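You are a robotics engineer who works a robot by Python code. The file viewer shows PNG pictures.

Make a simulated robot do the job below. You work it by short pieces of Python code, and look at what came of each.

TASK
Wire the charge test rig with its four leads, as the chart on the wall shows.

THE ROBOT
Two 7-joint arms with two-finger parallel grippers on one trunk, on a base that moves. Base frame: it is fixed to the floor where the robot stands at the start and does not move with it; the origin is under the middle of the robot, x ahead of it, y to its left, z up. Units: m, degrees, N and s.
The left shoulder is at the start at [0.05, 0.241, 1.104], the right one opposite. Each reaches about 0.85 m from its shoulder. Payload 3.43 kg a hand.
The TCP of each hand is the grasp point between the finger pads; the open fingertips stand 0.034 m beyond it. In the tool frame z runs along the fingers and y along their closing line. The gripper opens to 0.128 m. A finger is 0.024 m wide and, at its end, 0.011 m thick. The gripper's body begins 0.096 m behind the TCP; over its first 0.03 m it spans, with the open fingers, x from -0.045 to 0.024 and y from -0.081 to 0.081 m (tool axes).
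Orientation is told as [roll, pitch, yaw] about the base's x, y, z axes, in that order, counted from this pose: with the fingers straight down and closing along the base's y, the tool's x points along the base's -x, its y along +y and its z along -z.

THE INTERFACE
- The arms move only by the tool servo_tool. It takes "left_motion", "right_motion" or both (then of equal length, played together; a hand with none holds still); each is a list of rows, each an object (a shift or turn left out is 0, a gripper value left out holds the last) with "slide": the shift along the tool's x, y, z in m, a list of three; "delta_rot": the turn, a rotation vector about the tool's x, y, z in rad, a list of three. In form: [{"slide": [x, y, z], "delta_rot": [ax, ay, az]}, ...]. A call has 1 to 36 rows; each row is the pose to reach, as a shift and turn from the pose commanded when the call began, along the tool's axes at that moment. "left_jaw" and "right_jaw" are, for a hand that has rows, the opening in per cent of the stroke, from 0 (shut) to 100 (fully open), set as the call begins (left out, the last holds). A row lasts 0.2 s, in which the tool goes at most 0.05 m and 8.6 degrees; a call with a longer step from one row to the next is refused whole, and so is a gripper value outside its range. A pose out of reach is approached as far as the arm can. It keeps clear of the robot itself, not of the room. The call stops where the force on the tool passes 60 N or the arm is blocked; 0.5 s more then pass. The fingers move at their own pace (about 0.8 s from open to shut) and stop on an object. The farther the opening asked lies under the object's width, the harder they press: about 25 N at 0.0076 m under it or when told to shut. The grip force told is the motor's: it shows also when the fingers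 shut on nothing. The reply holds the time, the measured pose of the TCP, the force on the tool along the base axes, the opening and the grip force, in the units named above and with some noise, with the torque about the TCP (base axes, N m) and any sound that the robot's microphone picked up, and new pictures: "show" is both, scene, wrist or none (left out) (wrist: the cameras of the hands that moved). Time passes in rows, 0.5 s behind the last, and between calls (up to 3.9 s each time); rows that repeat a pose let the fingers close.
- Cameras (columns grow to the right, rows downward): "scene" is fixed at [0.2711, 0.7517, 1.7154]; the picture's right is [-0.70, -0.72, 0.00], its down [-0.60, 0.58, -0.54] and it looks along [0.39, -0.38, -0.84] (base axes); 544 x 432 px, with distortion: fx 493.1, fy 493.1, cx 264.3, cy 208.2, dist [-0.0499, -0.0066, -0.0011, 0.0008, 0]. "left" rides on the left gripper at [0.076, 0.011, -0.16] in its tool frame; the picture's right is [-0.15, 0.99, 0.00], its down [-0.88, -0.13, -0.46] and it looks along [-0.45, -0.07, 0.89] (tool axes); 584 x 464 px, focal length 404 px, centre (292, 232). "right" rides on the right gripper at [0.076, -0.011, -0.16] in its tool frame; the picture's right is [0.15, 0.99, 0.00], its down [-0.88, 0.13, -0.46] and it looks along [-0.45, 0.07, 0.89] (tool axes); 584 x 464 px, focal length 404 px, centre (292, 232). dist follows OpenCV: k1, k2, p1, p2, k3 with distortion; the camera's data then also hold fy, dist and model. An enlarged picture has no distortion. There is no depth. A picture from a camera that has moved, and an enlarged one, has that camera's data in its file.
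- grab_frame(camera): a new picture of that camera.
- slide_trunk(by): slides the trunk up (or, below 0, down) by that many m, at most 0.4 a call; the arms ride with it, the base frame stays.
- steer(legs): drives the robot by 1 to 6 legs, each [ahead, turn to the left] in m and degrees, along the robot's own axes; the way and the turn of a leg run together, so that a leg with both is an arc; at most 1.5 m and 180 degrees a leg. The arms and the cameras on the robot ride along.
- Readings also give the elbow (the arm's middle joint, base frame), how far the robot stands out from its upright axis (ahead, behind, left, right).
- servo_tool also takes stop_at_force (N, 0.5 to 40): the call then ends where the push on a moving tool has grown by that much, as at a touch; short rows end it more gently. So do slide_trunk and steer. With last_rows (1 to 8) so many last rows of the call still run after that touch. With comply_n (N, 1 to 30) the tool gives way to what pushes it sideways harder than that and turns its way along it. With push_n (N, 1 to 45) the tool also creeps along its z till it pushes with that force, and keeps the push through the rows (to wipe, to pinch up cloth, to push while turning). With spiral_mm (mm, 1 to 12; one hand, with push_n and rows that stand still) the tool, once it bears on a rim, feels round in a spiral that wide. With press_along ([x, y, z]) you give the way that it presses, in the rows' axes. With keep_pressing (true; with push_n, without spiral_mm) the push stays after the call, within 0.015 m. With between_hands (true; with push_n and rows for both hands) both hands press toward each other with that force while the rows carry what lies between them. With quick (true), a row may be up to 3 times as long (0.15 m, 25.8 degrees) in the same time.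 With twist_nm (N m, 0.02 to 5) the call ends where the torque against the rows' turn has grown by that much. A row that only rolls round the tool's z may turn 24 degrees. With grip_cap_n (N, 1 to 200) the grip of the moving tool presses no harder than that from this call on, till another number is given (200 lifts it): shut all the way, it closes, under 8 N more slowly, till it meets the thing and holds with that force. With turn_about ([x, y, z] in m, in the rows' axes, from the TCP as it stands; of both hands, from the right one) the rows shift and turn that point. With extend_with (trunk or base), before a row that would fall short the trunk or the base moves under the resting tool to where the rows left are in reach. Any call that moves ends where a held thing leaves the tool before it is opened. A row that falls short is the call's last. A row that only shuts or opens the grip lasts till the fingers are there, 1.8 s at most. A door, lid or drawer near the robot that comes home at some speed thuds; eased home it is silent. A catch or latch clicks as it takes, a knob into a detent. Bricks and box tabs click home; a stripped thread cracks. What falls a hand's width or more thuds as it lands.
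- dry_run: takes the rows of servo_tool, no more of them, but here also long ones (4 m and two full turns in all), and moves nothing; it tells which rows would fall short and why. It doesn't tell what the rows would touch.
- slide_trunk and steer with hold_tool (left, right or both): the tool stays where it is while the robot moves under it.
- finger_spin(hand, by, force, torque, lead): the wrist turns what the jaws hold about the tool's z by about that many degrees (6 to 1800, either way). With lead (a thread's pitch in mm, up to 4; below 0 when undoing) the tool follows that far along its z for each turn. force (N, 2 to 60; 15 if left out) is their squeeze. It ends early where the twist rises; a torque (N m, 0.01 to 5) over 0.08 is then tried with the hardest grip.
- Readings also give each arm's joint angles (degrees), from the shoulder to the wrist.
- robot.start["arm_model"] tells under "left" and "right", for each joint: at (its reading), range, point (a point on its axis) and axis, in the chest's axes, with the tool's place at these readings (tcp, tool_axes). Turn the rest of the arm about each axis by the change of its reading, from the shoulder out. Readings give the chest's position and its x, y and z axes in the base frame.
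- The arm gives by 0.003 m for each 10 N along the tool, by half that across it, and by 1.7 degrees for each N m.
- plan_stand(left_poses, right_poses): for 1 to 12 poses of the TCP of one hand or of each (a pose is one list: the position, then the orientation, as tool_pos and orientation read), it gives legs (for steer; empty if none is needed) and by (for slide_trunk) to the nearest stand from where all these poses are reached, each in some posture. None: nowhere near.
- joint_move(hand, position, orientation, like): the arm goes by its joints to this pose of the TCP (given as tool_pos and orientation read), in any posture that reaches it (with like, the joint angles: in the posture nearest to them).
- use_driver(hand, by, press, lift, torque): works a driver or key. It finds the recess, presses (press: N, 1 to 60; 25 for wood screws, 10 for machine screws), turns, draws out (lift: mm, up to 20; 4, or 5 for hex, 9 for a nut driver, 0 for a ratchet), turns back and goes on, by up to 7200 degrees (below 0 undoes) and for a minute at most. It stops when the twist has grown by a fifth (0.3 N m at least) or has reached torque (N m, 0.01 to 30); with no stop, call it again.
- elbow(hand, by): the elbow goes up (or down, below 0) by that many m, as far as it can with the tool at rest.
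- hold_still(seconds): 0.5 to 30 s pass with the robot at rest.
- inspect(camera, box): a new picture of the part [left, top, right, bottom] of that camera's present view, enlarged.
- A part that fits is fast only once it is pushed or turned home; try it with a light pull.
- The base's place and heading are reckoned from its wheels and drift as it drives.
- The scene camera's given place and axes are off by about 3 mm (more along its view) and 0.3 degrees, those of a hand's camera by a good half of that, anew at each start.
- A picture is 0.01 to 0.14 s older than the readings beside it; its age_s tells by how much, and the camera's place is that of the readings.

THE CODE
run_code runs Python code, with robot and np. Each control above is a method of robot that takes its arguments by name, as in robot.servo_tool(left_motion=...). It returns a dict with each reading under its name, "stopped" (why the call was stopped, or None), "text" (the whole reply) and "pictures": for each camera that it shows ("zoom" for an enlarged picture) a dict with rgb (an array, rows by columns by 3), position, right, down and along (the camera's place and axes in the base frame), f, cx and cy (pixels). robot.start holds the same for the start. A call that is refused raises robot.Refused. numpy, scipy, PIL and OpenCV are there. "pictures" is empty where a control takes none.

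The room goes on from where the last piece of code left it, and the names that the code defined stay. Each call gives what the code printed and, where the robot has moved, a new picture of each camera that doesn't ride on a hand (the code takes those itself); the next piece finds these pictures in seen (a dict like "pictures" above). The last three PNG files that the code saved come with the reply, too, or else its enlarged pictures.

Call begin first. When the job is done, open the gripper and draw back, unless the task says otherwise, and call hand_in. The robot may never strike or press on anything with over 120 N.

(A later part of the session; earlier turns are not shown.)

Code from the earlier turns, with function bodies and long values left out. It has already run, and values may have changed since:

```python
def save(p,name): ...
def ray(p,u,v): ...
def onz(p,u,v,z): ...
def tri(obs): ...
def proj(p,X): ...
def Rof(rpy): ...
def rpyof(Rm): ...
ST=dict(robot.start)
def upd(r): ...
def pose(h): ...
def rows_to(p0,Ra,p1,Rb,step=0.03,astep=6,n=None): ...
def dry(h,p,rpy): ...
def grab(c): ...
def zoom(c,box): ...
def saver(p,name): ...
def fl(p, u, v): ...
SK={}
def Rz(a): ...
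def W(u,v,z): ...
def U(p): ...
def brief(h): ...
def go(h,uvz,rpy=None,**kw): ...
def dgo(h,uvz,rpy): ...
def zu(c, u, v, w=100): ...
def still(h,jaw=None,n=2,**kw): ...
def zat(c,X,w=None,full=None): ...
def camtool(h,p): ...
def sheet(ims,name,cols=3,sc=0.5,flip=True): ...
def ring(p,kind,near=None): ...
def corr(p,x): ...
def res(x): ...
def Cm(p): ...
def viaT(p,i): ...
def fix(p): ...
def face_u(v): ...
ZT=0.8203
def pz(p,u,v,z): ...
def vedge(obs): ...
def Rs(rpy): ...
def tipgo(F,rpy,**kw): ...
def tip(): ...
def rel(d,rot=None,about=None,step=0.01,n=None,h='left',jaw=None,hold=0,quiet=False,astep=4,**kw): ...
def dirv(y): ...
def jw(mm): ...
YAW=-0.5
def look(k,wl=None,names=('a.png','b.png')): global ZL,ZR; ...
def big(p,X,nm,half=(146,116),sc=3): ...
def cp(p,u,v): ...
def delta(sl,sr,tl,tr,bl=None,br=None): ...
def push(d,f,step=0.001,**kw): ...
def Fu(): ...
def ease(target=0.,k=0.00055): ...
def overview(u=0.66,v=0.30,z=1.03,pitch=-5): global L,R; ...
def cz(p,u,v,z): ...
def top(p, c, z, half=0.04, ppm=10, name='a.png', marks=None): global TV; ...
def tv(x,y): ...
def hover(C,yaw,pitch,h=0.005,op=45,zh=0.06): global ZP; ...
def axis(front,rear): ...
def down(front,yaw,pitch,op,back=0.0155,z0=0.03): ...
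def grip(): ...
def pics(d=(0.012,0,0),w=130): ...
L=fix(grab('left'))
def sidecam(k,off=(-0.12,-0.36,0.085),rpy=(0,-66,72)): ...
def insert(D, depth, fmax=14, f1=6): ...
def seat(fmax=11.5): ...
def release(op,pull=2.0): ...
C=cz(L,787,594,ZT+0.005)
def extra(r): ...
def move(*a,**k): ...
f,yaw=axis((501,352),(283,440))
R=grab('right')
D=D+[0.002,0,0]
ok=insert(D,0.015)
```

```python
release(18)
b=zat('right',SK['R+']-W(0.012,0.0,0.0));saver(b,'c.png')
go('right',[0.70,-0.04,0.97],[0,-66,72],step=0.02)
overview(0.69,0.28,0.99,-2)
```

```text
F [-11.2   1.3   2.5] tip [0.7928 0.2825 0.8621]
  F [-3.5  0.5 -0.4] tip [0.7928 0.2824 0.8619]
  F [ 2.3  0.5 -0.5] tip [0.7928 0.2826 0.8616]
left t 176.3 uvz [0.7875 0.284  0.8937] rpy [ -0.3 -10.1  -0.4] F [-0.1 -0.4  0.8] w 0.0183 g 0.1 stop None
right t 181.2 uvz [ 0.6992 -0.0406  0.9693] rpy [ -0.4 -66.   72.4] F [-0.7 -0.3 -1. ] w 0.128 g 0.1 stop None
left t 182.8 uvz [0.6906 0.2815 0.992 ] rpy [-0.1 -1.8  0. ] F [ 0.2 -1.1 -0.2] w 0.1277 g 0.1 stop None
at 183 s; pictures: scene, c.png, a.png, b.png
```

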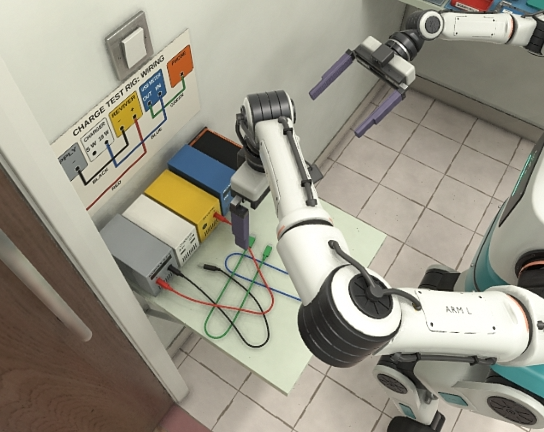

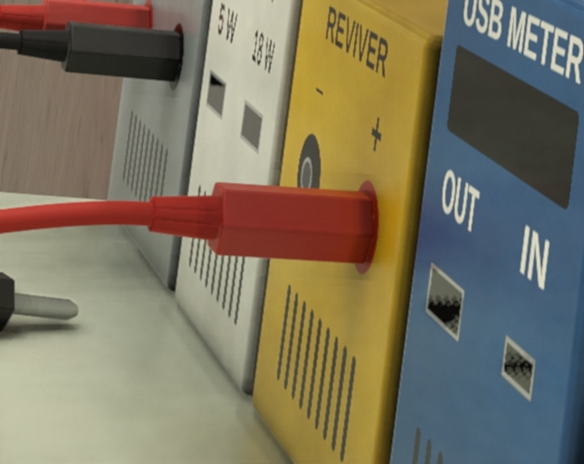

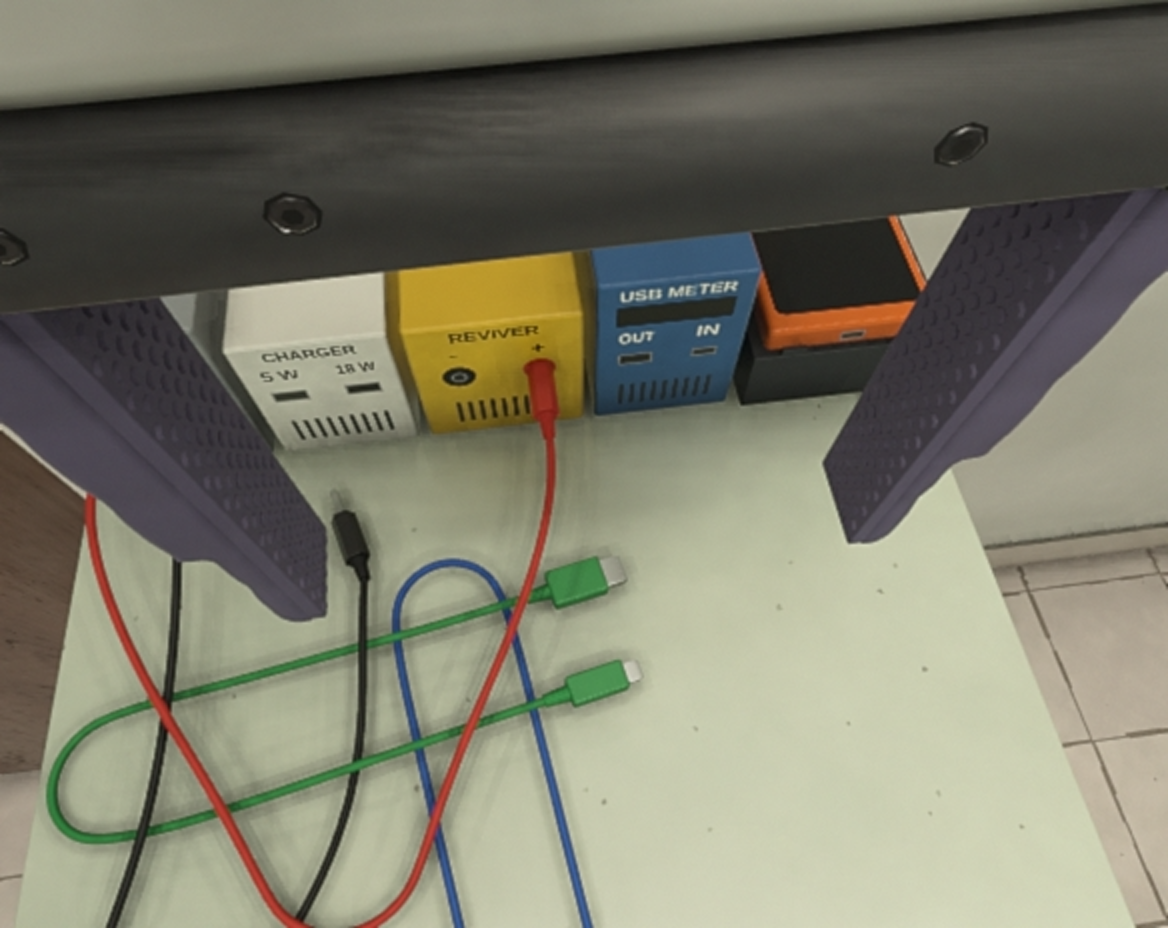

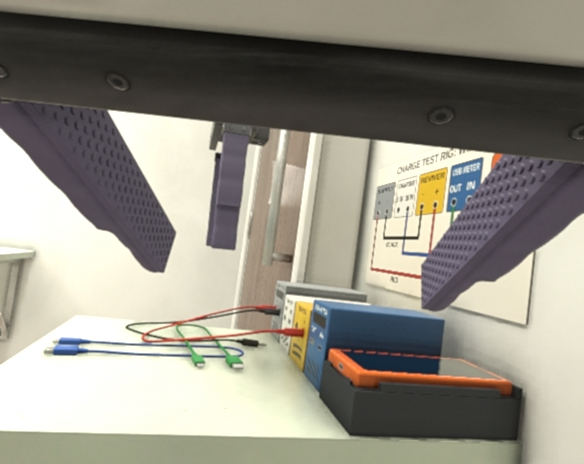

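```python
C=cz(L,577,582,ZT+0.008);print(C)
tipgo([0.725,0.26,0.93],[0,-4,-60],jaw=jw(45))
tipgo([C[0],C[1]-0.02,0.895],[0,-4,-82]);upd(robot.hold_still(seconds=0.5))
ZP=fix(zat('left',W(C[0],C[1],ZT+0.008),w=200,full=fix(grab('left'))));top(ZP,C,ZT+0.008)
```

```text
[0.7273 0.2785 0.8283]
left t 185.7 uvz [0.7233 0.2615 0.9628] rpy [  0.   -3.7 -60. ] F [0.1 0.2 0.6] w 0.0451 g 0.0 stop None
left t 187.0 uvz [0.7272 0.2606 0.9284] rpy [  0.4  -3.7 -82.1] F [-0.4  0.4 -0.2] w 0.0451 g 0.0 stop None
at 187 s; pictures: scene, a.png
```

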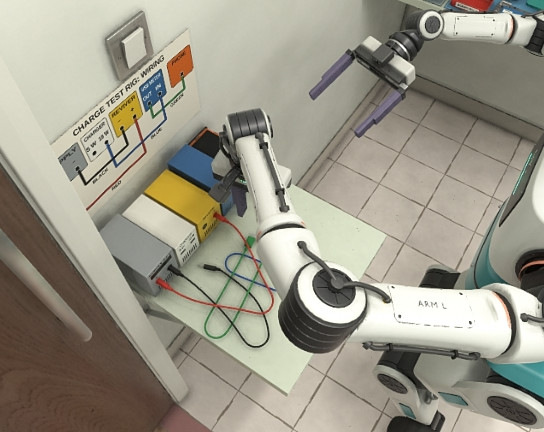

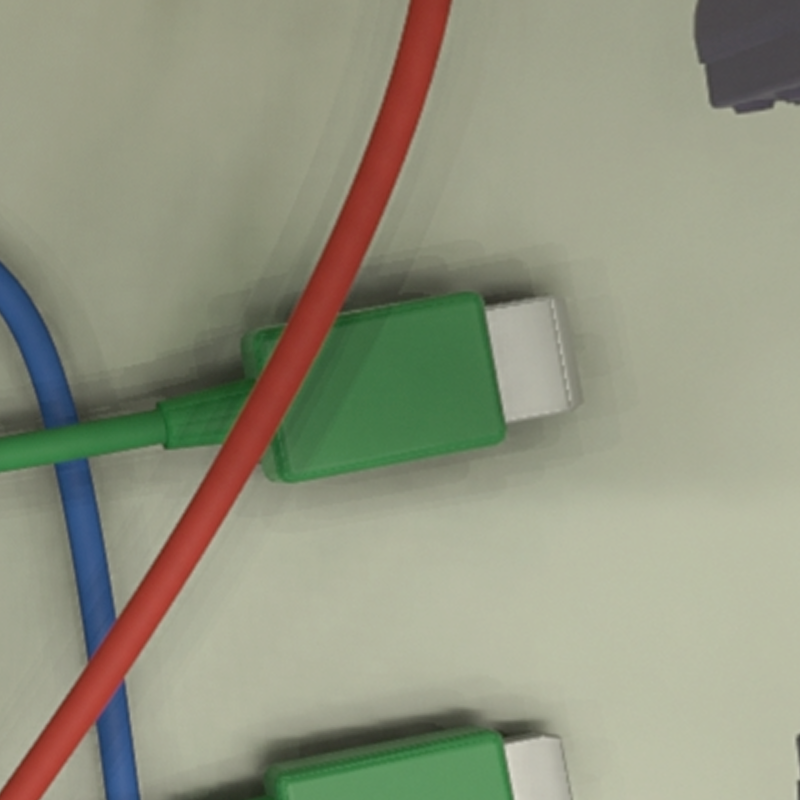

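```python
f,yaw=axis((494,366),(263,407))
def down2(front,yaw,pitch,op,back=0.0155,side=0.015):
    F=front-back*dirv(yaw);G=F+side*dirv(yaw);zc=ZT+0.012*np.sin(np.radians(abs(pitch)))
    tipgo([G[0],G[1],zc+0.05],[0,pitch,yaw],jaw=jw(op),step=0.015,quiet=True)
    tipgo([G[0],G[1],zc+0.013],[0,pitch,yaw],step=0.008,quiet=True)
    tipgo([F[0],F[1],zc+0.012],[0,pitch,yaw],step=0.004,quiet=True)
    print(tip(),F)
down2(f,yaw,-4,27,back=0.015,side=0.018)
pics((0,0,-0.008),w=150)
```

```text
front [0.7307 0.2691 0.    ] len 0.023461031520374383 yaw -79.93543179274815
[0.7281 0.2845 0.8336] [0.7281 0.2839 0.    ]
at 191 s; pictures: scene, a.png, b.png
```

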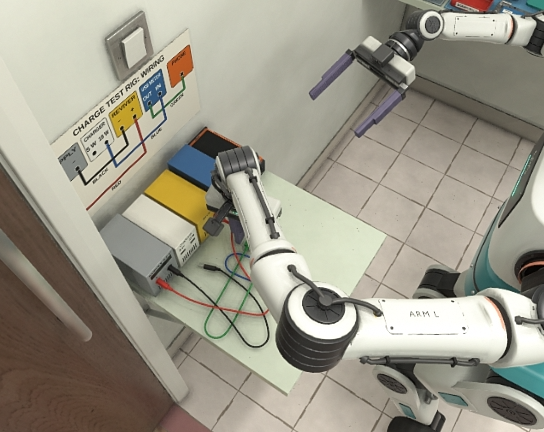

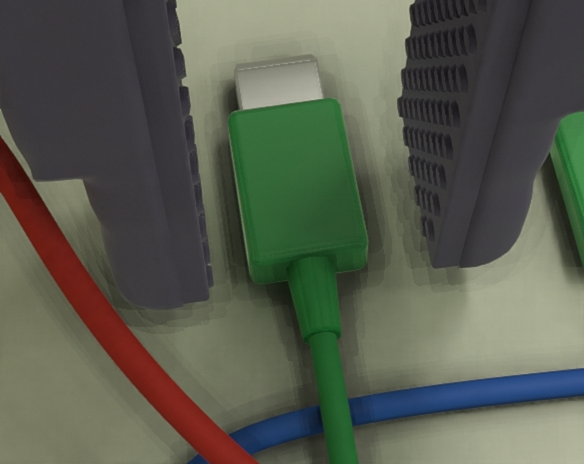

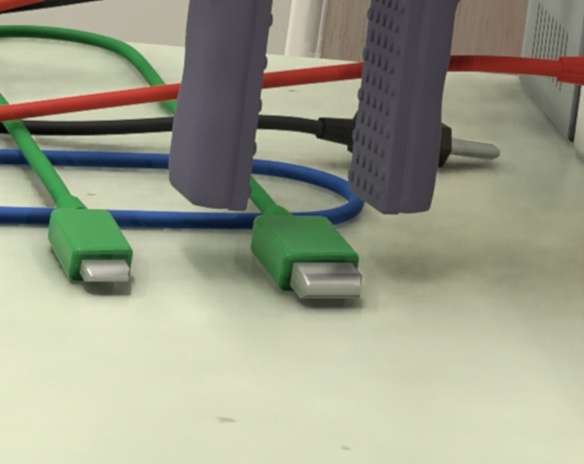

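```python
rel([0,0,-0.006],step=0.003,quiet=True)
r=rel([0,0,-0.012],step=0.0007,stop_at_force=3)
grip()
rel([0,0,0.008],step=0.004,quiet=True)
rel(dirv(yaw)*0.04+[0,0,0.01],step=0.008)
tipgo([0.745,0.235,0.855],[0,-4,-40],step=0.008,astep=4)
tipgo([0.772,0.2412,0.861],[0,-4,YAW],step=0.008,astep=4)
sidecam('OUT')
tipgo([0.780,0.2412,0.8605],[0,-4,YAW],step=0.004);print(tip())
look('OUT')
R=grab('right');saver(R,'c.png')
```

```text
left t 195.1 uvz [0.7278 0.2864 0.8556] rpy [ -0.2  -3.8 -80.2] F [ 0.  -0.3  0.8] w 0.027 g 0.1 stop stopped in row 13 (left hand): the force on the tool changed by as much as was asked; the commanded pose now lies on the row's line, as far along as the tool got
   tip [0.728  0.2842 0.8217]
left t 196.5 uvz [0.7278 0.2864 0.8557] rpy [ -0.2  -3.8 -80.2] F [0.2 0.5 0.6] w 0.0152 g 24.7 stop None
tip [0.728  0.2842 0.8218]
left t 198.7 uvz [0.7332 0.2459 0.8733] rpy [ -0.2  -3.8 -80.3] F [ 1.  -0.2 -0.2] w 0.0152 g 24.7 stop None
   tip [0.7334 0.2437 0.8394]
left t 201.3 uvz [0.7435 0.2392 0.8893] rpy [  0.   -4.2 -39.9] F [-0.3  0.2  1.3] w 0.0152 g 24.7 stop None
left t 203.5 uvz [0.7691 0.2398 0.8949] rpy [-0.1 -3.9 -0.7] F [-0.3 -1.   0.2] w 0.0151 g 24.9 stop None
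tcp [0.7362 0.053  0.9532]
right t 205.2 uvz [0.7362 0.0539 0.9557] rpy [ -0.3 -65.9  72.4] F [-0.2 -0.1  0.8] w 0.128 g 0.0 stop None
left t 206.2 uvz [0.7785 0.241  0.8944] rpy [ 0.1 -4.3 -0.9] F [-0.6  0.1  0.5] w 0.0151 g 25.3 stop None
[0.7811 0.241  0.8605]
at 207 s; pictures: scene, a.png, b.png, c.png
```

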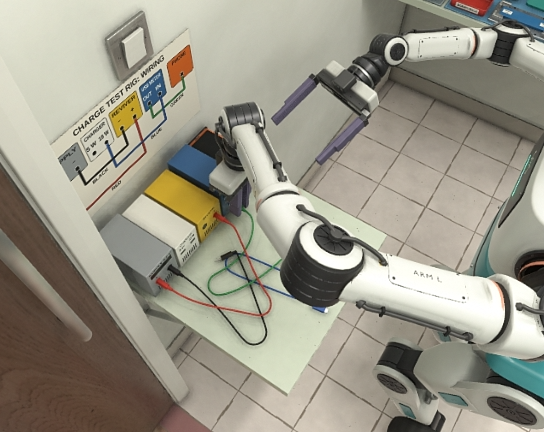

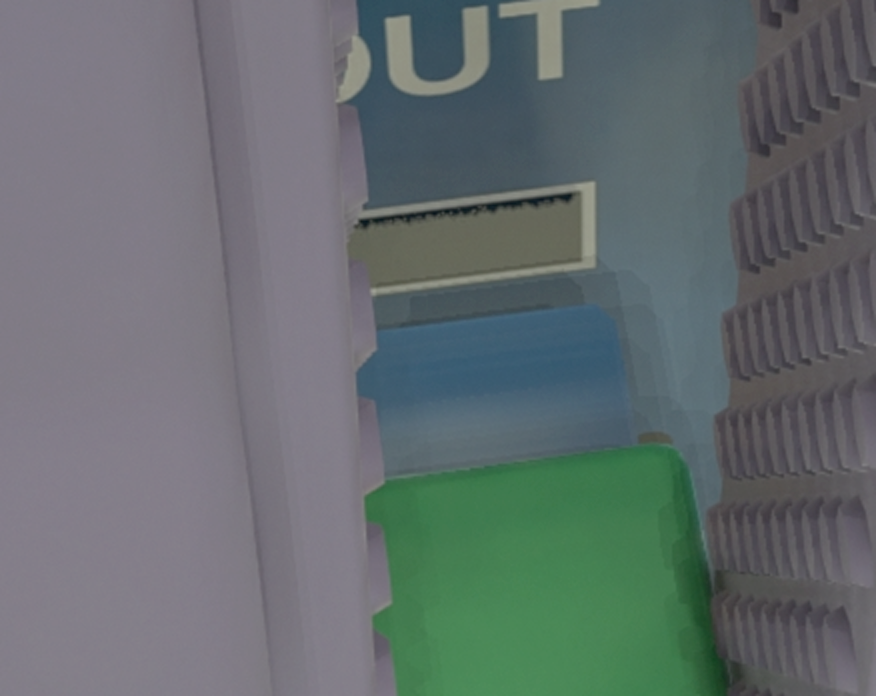

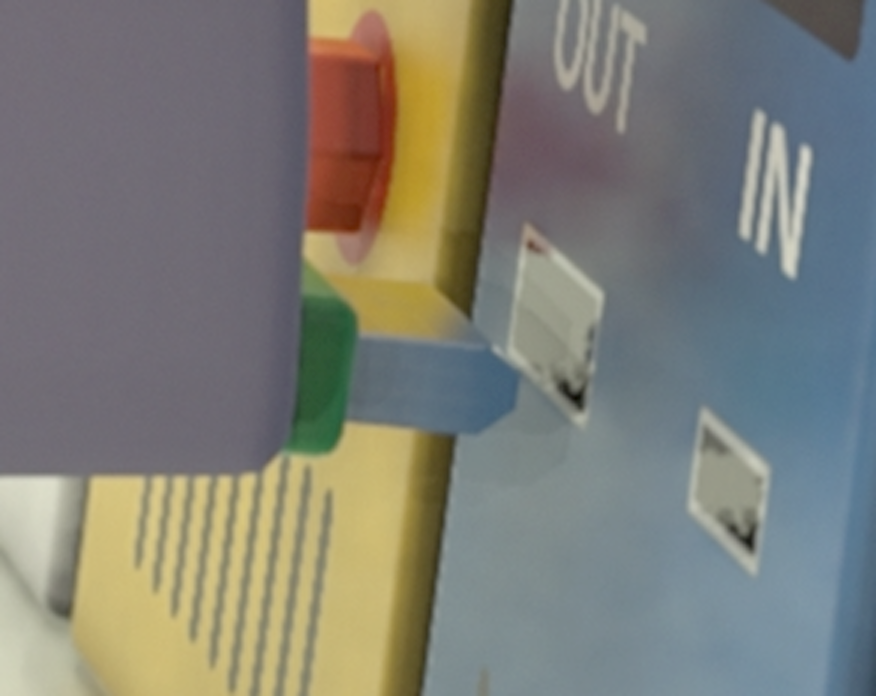

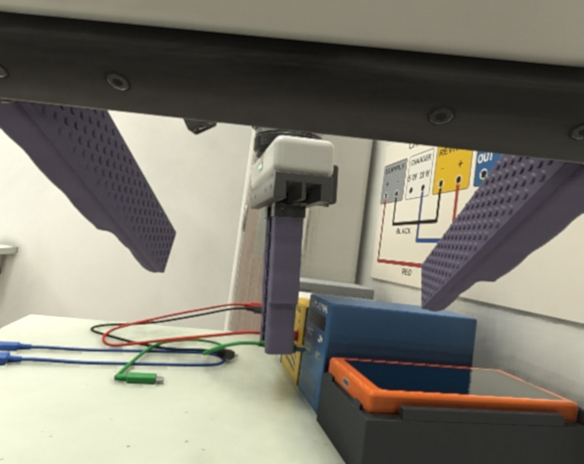

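```python
D=delta((581,225),(590,355),(617,351),(483,390))
delta((581,192),(598,298),(617,325),(488,345),(635,447),(352,335))
delta((581,258),(582,412),(617,325),(488,345))
# socket width from the side view, on the panel plane
S,_=tri([cp(ZL,581,225),cp(ZR,590,355)])
def onu(p,uv,u0):
    o,d=ray(*cp(p,*uv));o=U(o);d=U(d);return o+d*(u0-o[0])/d[0]
Sr=onu(ZR,(590,355),U(S)[0])
for uv in [(598,298),(582,412),(530,236),(514,346)]: print(onu(ZR,uv,U(S)[0])-Sr)
# shell's front edge roll
o,d=ray(*cp(ZR,488,345));T,_=tri([cp(ZL,617,325),cp(ZR,488,345)])
print(onu(ZR,(434,284),U(T)[0])-onu(ZR,(488,345),U(T)[0]))
```

```text
socket [0.8104 0.2343 0.866 ] [0.6, 0.6] tip [0.8048 0.2336 0.864 ] [0.6, 0.6] S-T mm [5.5947 0.6712 1.9722]
socket [0.8103 0.2343 0.8688] [0.7, 0.7] tip [0.8047 0.2336 0.8663] [0.6, 0.6] S-T mm [5.5995 0.6503 2.5576]
base [0.798  0.234  0.8663] [0.3, 0.3] len 0.006742332270079629 yaw -3.064239550637701 up -0.41492318996183486
socket [0.8104 0.2343 0.8632] [0.5, 0.5] tip [0.8047 0.2336 0.8663] [0.6, 0.6] S-T mm [ 5.6914  0.6811 -3.0771]
[ 0.     -0.0001  0.0029]
[ 0.      0.0001 -0.0029]
[0.    0.012 0.003]
[ 0.      0.0122 -0.0027]
[0.     0.0101 0.0005]
at 207 s; pictures: none, as the robot has not moved
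```

```python
rel([0.002,0.001,0.002],n=2,hold=1)
look('OUT')
```

```text
left t 207.5 uvz [0.7796 0.2441 0.8951] rpy [ 0.  -4.3 -0.7] F [-0.5  0.4 -0.9] w 0.0151 g 24.8 stop None
   tip [0.7821 0.244  0.8612]
at 208 s; pictures: scene, a.png, b.png
```

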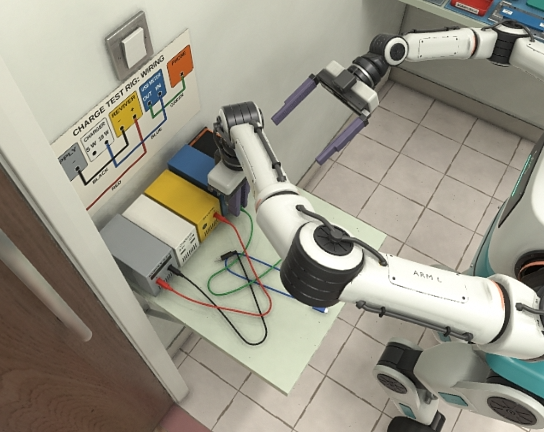

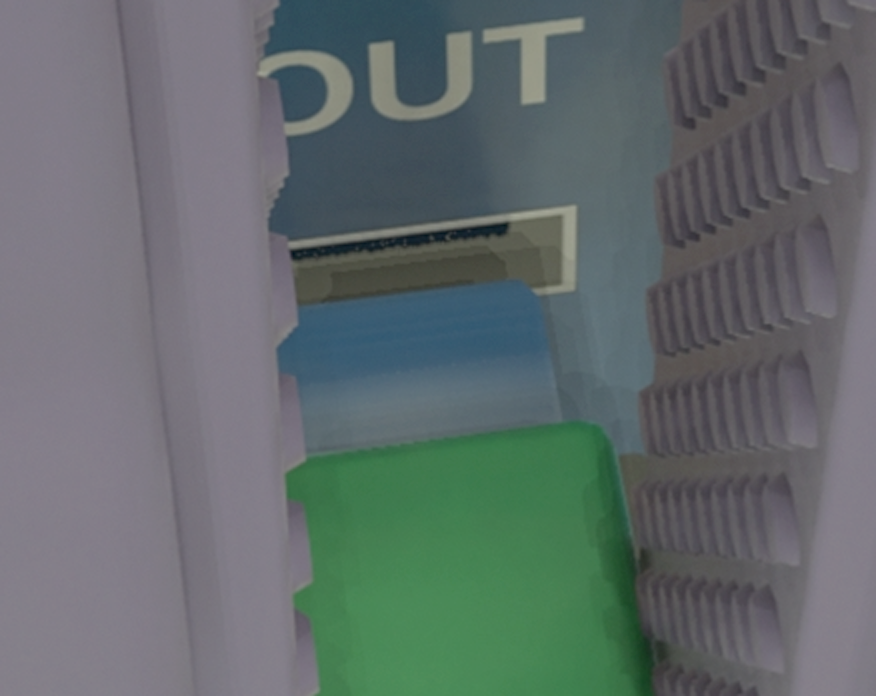

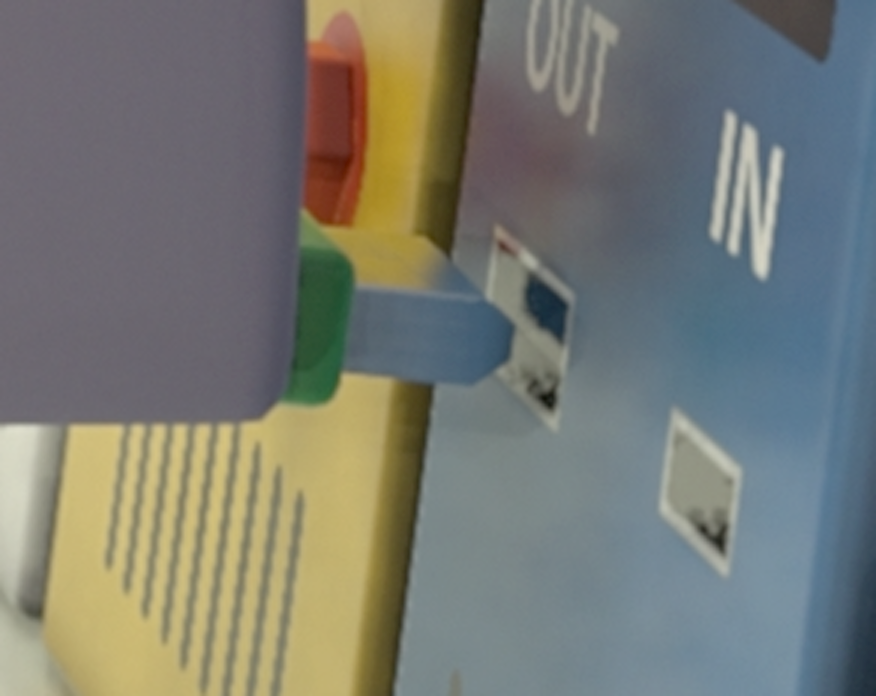

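```python
D=delta((562,250),(561,357),(542,328),(478,340))
D=D+[-0.0018,0.0003,0]
print(D)
ok=insert(D,0.009);print(ok)
if ok: seat()
look('OUT')
```

```text
socket [0.8101 0.2351 0.8655] [1.2, 1.2] tip [0.8061 0.2367 0.8656] [1.2, 1.2] S-T mm [ 3.9751 -1.577  -0.1527]
[ 0.0022 -0.0013 -0.0002]
left t 211.0 uvz [0.7858 0.2407 0.8957] rpy [ 0.4 -3.9 -0.8] F [-0.2  0.  -0.1] w 0.0151 g 24.9 stop stopped in row 8 (left hand): the force on the tool changed by as much as was asked; the commanded pose now lies on the row's line, as far along as the tool got
   tip [0.7881 0.2409 0.8618]
False
at 212 s; pictures: scene, a.png, b.png
```

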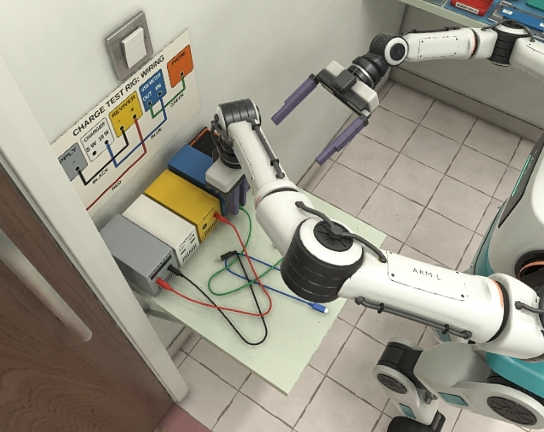

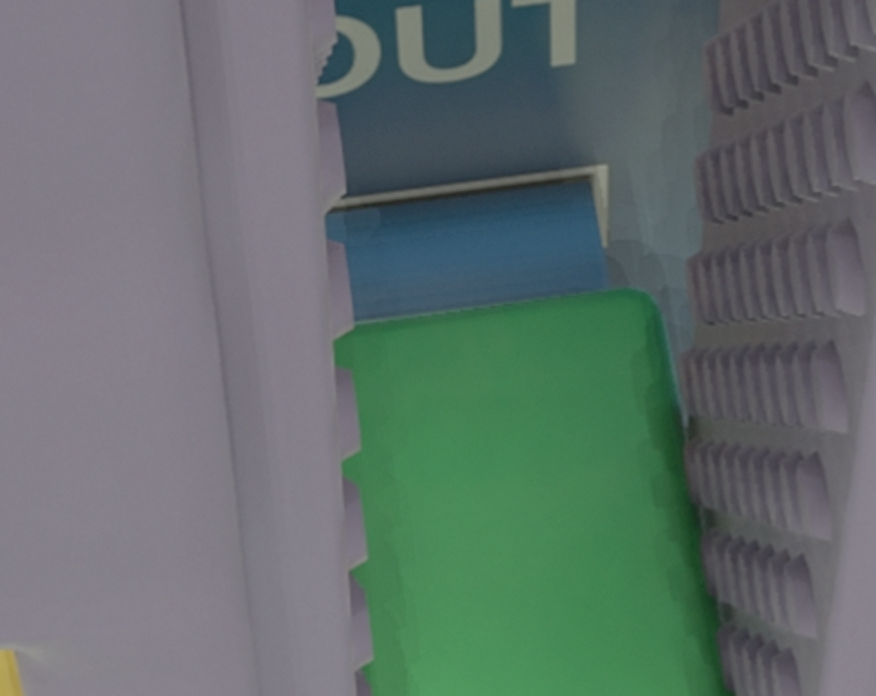

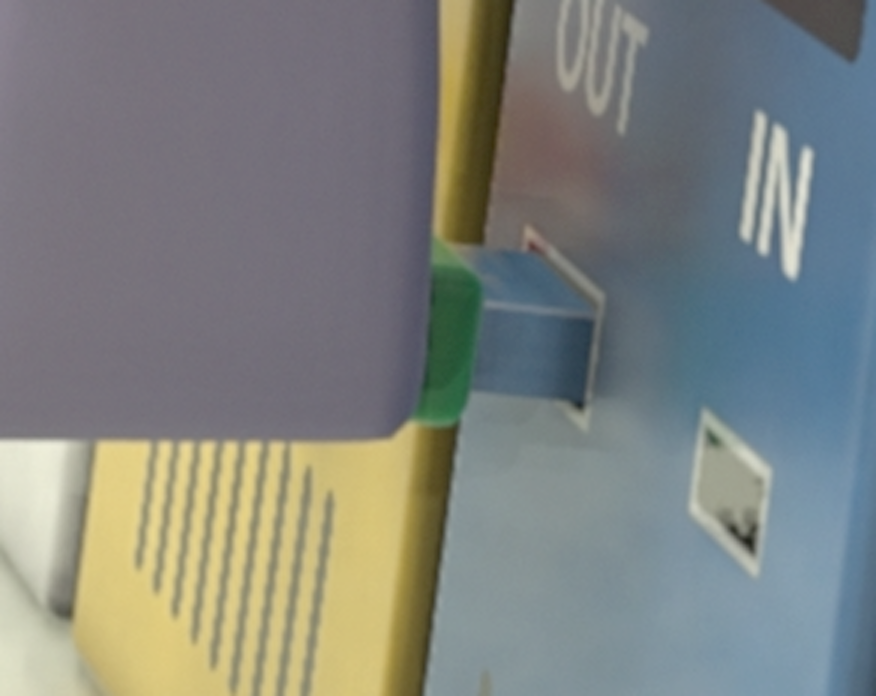

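```python
def more(fmax=15,n=8):
    t0=tip()
    for i in range(n):
        r=push(0.003,10,step=0.00075,quiet=True);f=U(ST['left_ft_force'])
        print('  mm',np.round((tip()-t0)*1000,1),'F',np.round(f,1),ST['left_torque'],r['stopped'])
        if 'snap' in r['text'] or 'click' in r['text']: return True
        if r['stopped'] or f[0]<-fmax: return False
    return False
ok=more();print(ok)
if ok: seat()
look('OUT')
```

```text
mm [ 0.1 -0.1  0.2] F [-5.3  1.4  0.4] [-0.02, 0.14, 0.04] None
  mm [1.9 0.8 0.6] F [-9.8  1.3  3.4] [-0.01, 0.21, 0.02] None
heard: snap
  mm [4.1 0.8 0.1] F [-9.   1.4  1.8] [0.02, 0.21, 0.01] None
True
  seat F [-8.   2.   1.6] [0.7924 0.2416 0.8619]
  seat F [-13.8   2.1   2.7] [0.793  0.2416 0.863 ]
at 218 s; pictures: scene, a.png, b.png
```

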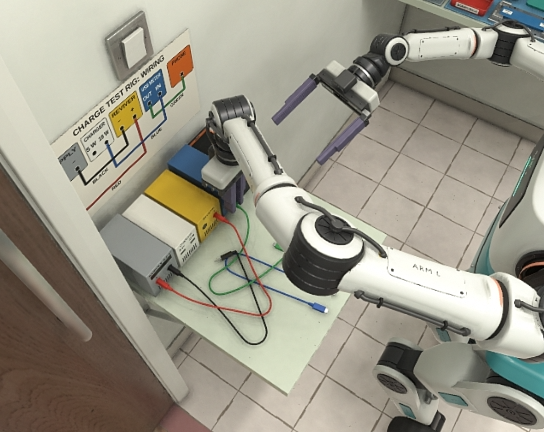

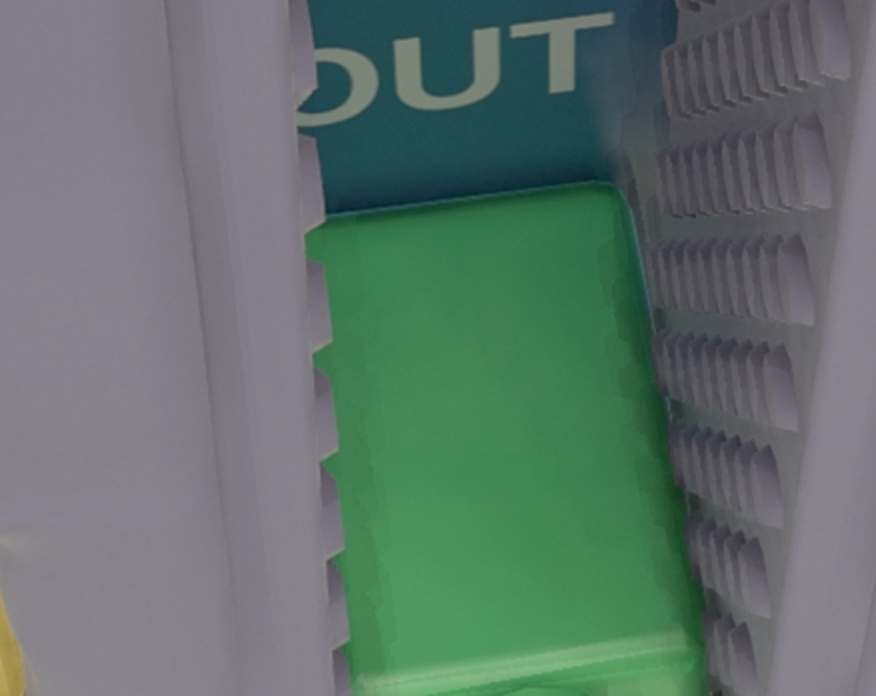

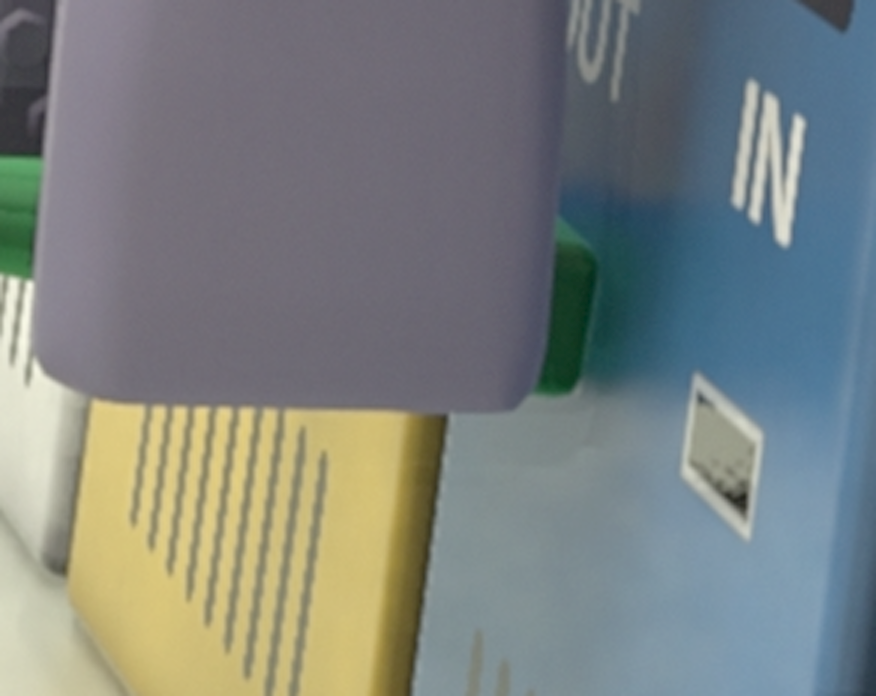

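```python
release(23)
b=zat('right',SK['OUT']-W(0.012,0.0,0.0));saver(b,'c.png')
go('right',[0.70,-0.06,0.97],[0,-66,72],step=0.02)
overview(0.665,0.27,1.0,0)
```

```text
F [-14.    2.    2.6] tip [0.793  0.2416 0.863 ]
  F [-1.9  1.7  1.8] tip [0.7935 0.2418 0.8617]
  F [ 2.3  2.8 -0.3] tip [0.7937 0.2419 0.8615]
left t 223.6 uvz [0.7913 0.2393 0.8956] rpy [ 0.1 -4.  -0.7] F [-0.7 -0.5 -0.1] w 0.0232 g 0.0 stop None
right t 228.5 uvz [ 0.6999 -0.0602  0.9701] rpy [ -0.3 -66.   72.4] F [-0.7  0.1  1. ] w 0.128 g 0.1 stop None
left t 229.8 uvz [0.6647 0.269  0.9985] rpy [ 0.1 -0.4 -0.1] F [ 0.1 -0.4 -1.3] w 0.1279 g 0.0 stop None
at 230 s; pictures: scene, c.png, a.png, b.png
```

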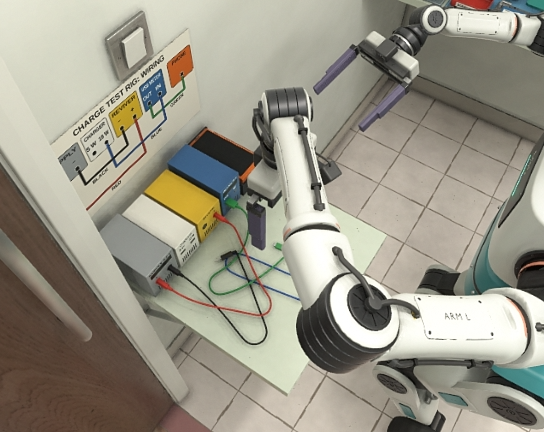

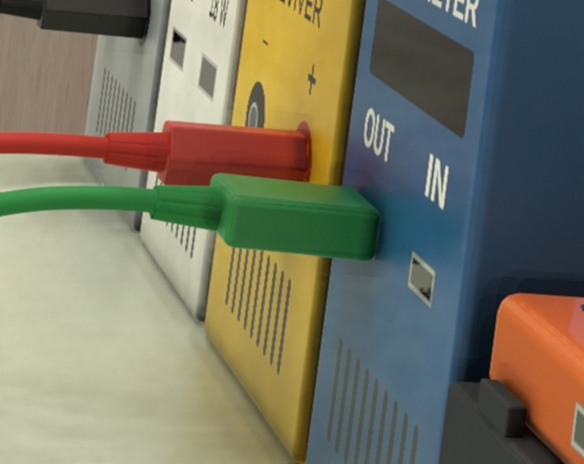

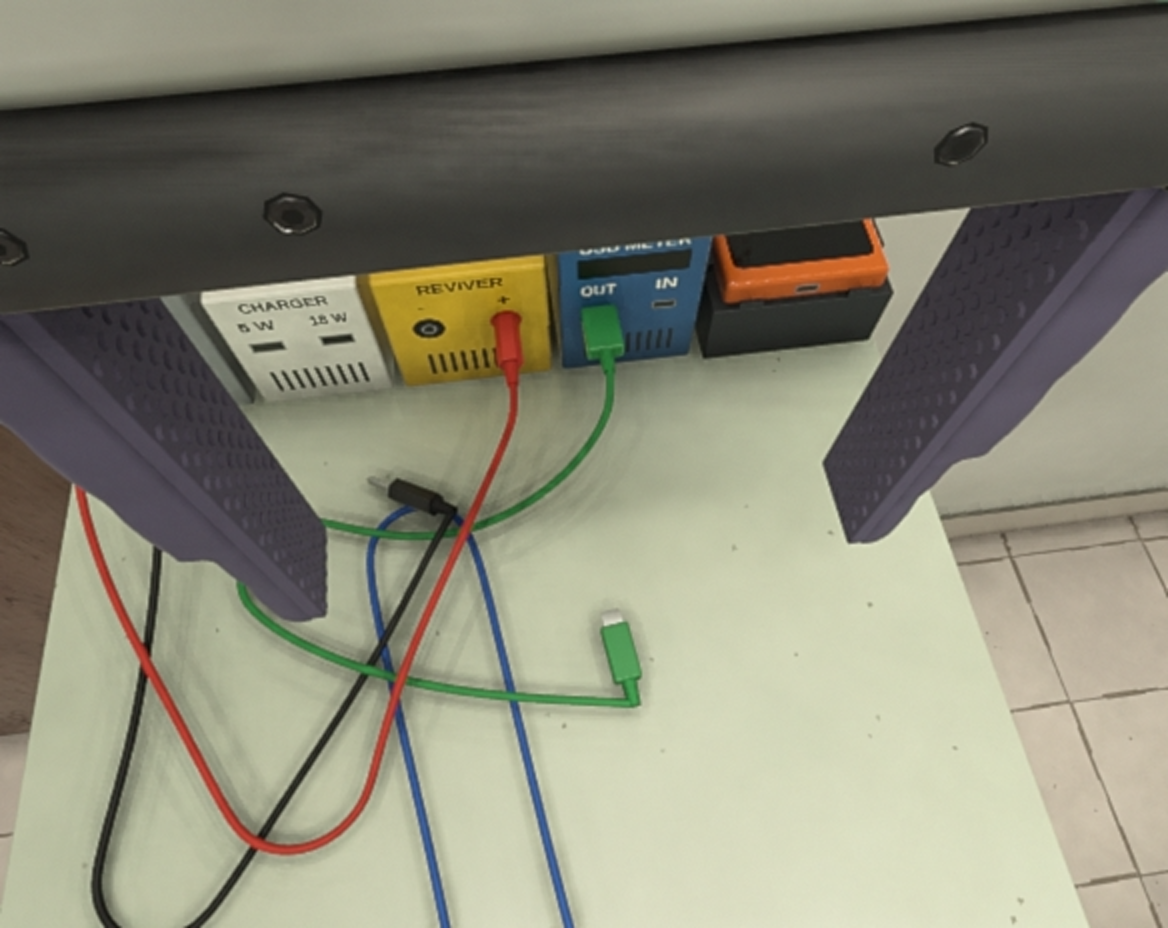

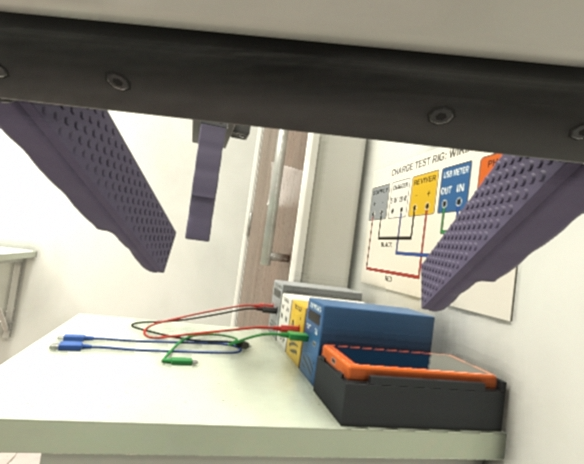

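```python
b=zu('left',215,255,110);saver(b,'b.png')
C=cz(L,621,652,ZT+0.006);d=cz(L,612,615,ZT+.005)-cz(L,632,700,ZT+.005);yaw=np.degrees(np.arctan2(d[1],d[0]));print(C,yaw)
hover(C,yaw,-3,h=0.0065)
c=zat('right',W(C[0],C[1],ZT+0.003));saver(c,'c.png')
```

```text
[0.6671 0.2534 0.8263] 3.3980599833729057
left t 231.3 uvz [0.6757 0.2537 0.9176] rpy [-0.1 -3.   3.7] F [-0.6  0.1 -0.2] w 0.0443 g 0.0 stop None
at 232 s; pictures: scene, b.png, a.png, c.png
```

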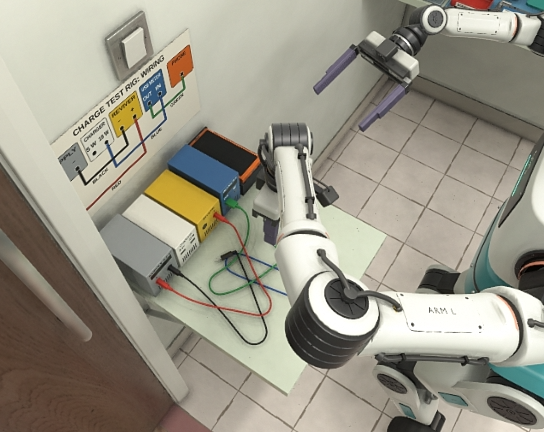

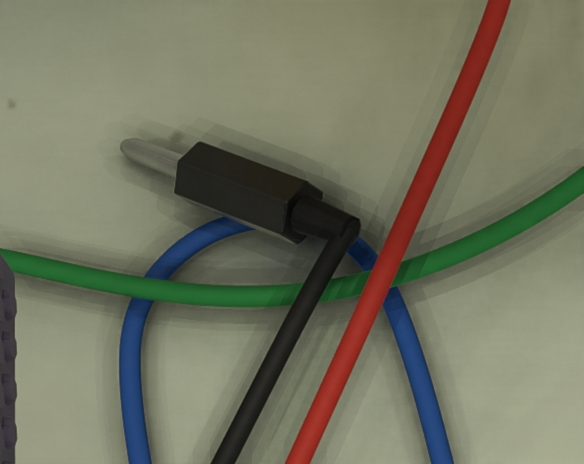

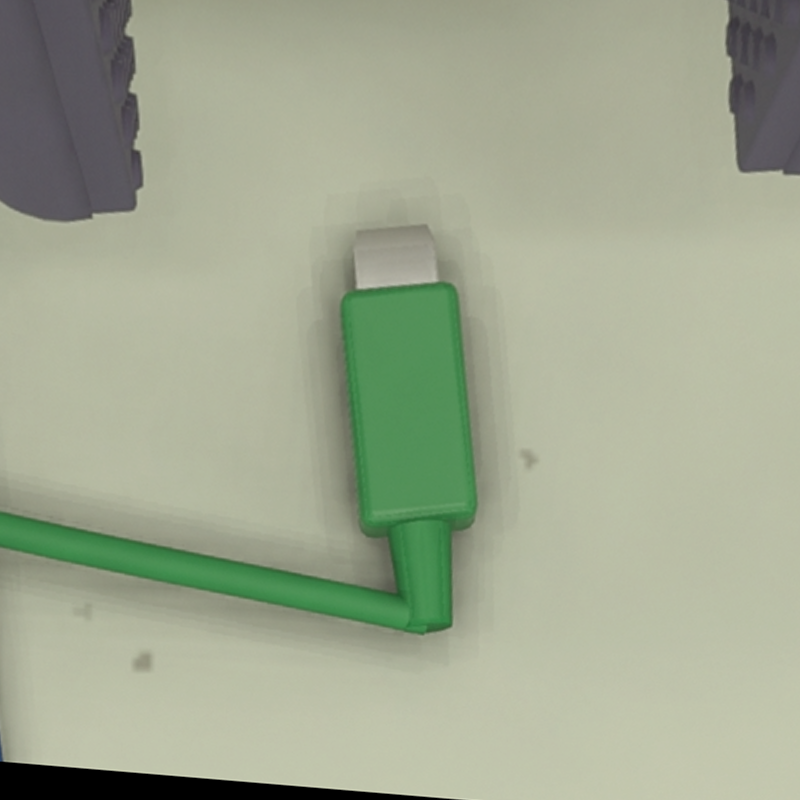

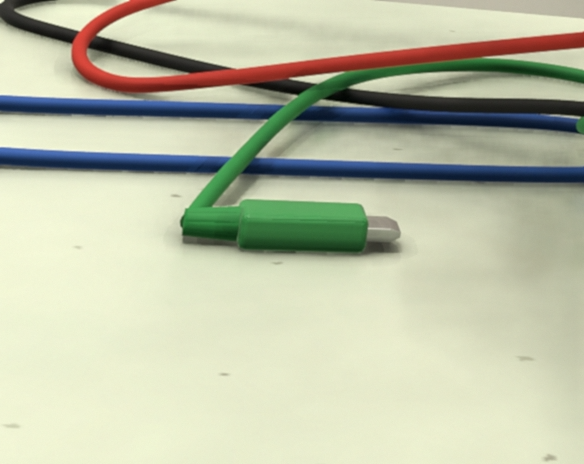

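```python
CG=C.copy()
C=cz(L,415,497,ZT+0.006);d=cz(L,370,480,ZT+.005)-cz(L,455,512,ZT+.007);yaw=np.degrees(np.arctan2(d[1],d[0]));print(C,yaw)
tipgo([0.70,0.29,0.93],[0,-3,20])
tipgo([C[0]+0.005,C[1]+0.012,0.90],[0,-5,yaw]);upd(robot.hold_still(seconds=0.5))
ZP=fix(zat('left',W(C[0],C[1],ZT+0.006),w=200,full=fix(grab('left'))));top(ZP,C,ZT+0.006)
c=zat('right',W(C[0],C[1],ZT+0.003));saver(c,'c.png')
```

```text
[0.7496 0.3325 0.8263] 58.63542370361726
left t 232.8 uvz [0.7002 0.2877 0.9613] rpy [-0.3 -2.9 20.1] F [ 0.3 -0.1 -0.9] w 0.0443 g 0.1 stop None
left t 234.7 uvz [0.7518 0.3438 0.9334] rpy [ 0.1 -5.1 58.5] F [ 0.6 -0.3  0.3] w 0.0443 g 0.1 stop None
at 235 s; pictures: scene, a.png, c.png
```

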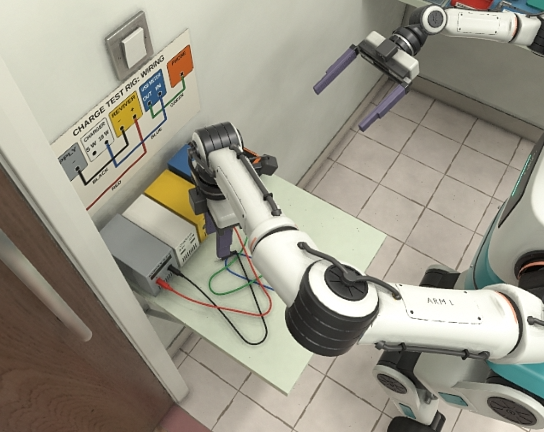

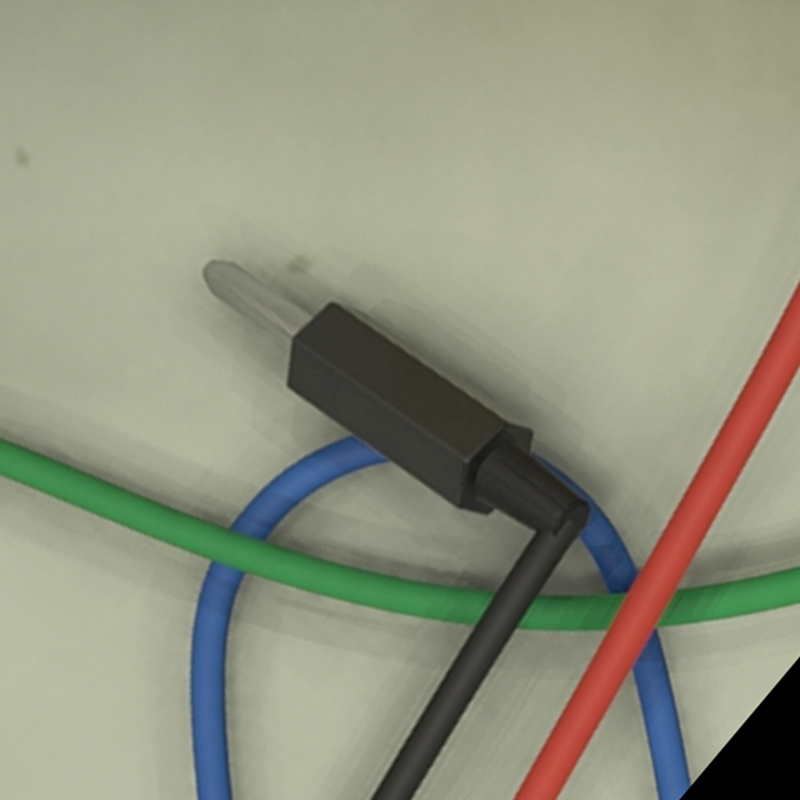

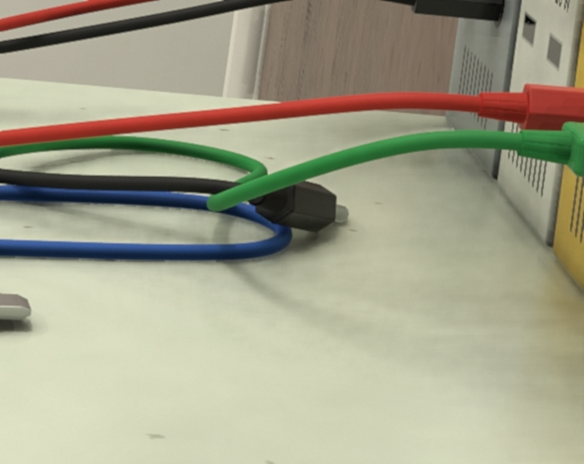

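```python
def tvray(x,y,z):
    q=tv(x,y);q[2]=z;return (ZP,*proj(ZP,W(*q)))
T,e=tri([tvray(208,268,ZT+.006),fl(c,347,214)]);print(U(T),e)
B,e=tri([tvray(312,345,ZT+.006),fl(c,315,208)]);print(U(B),e)
f,yaw=axis((310,345),(495,470))
F=f+0.0135*dirv(yaw);print(F)
tipgo([F[0],F[1],ZT+0.05],[0,-3,yaw],jaw=jw(14),step=0.01)
tipgo([F[0],F[1],ZT+0.014],[0,-3,yaw],step=0.006)
pics((0,0,-0.008),w=150)
```

```text
[0.7649 0.3528 0.8228] [1.2, 1.2]
[0.7555 0.3412 0.8266] [0.5, 0.5]
front [0.7551 0.3415 0.    ] len 0.022327113561766095 yaw 55.95406264339846
[0.7627 0.3527 0.    ]
left t 236.4 uvz [0.7611 0.3526 0.9059] rpy [ 0.  -2.9 56.3] F [-0.1 -0.3  0.4] w 0.0136 g 0.1 stop None
left t 238.1 uvz [0.7638 0.3508 0.8687] rpy [-0.2 -3.  55.8] F [-0.   0.3  1.1] w 0.0136 g 0.1 stop None
at 238 s; pictures: scene, a.png, b.png
```

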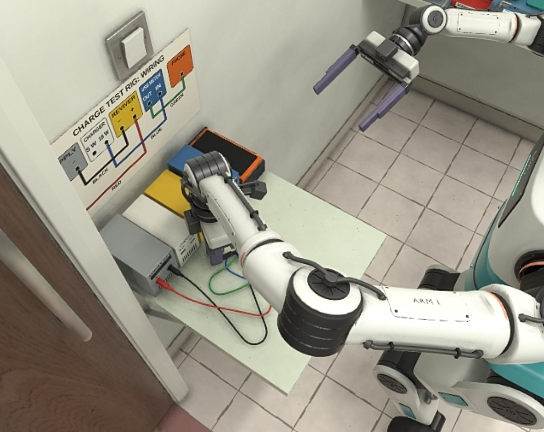

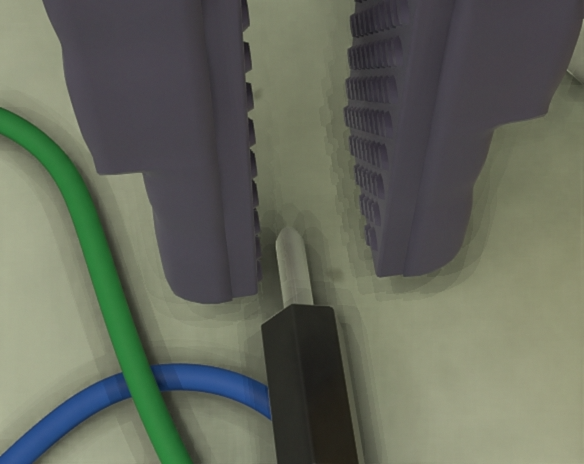

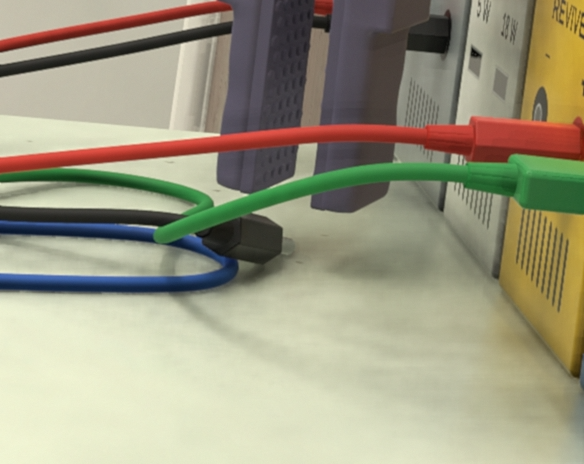

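```python
rel(dirv(yaw+90)*0.0013+dirv(yaw)*0.0005+[0,0,-0.007],step=0.003,quiet=True)
r=rel([0,0,-0.012],step=0.0007,stop_at_force=3)
grip()
rel([0,0,0.004],n=2,quiet=True)
tipgo([0.787,0.372,ZT+0.005],[0,-3,35],step=0.004,astep=3)
pics((-0.008,-0.006,0),w=190)
```

```text
left t 242.2 uvz [0.7633 0.3513 0.8546] rpy [ 0.  -3.  55.8] F [ 0.3  0.3 -0.4] w 0.0136 g 0.0 stop stopped in row 14 (left hand): the force on the tool changed by as much as was asked; the commanded pose now lies on the row's line, as far along as the tool got
   tip [0.7643 0.3527 0.8206]
left t 243.7 uvz [0.7629 0.3516 0.8557] rpy [-0.1 -3.  55.8] F [0.5 0.7 0.8] w 0.0028 g 25.3 stop None
tip [0.7639 0.353  0.8217]
left t 246.4 uvz [0.7844 0.3694 0.8585] rpy [ 0.  -3.1 34.8] F [-0.5  0.4  0. ] w 0.0028 g 25.3 stop None
at 246 s; pictures: scene, a.png, b.png
```

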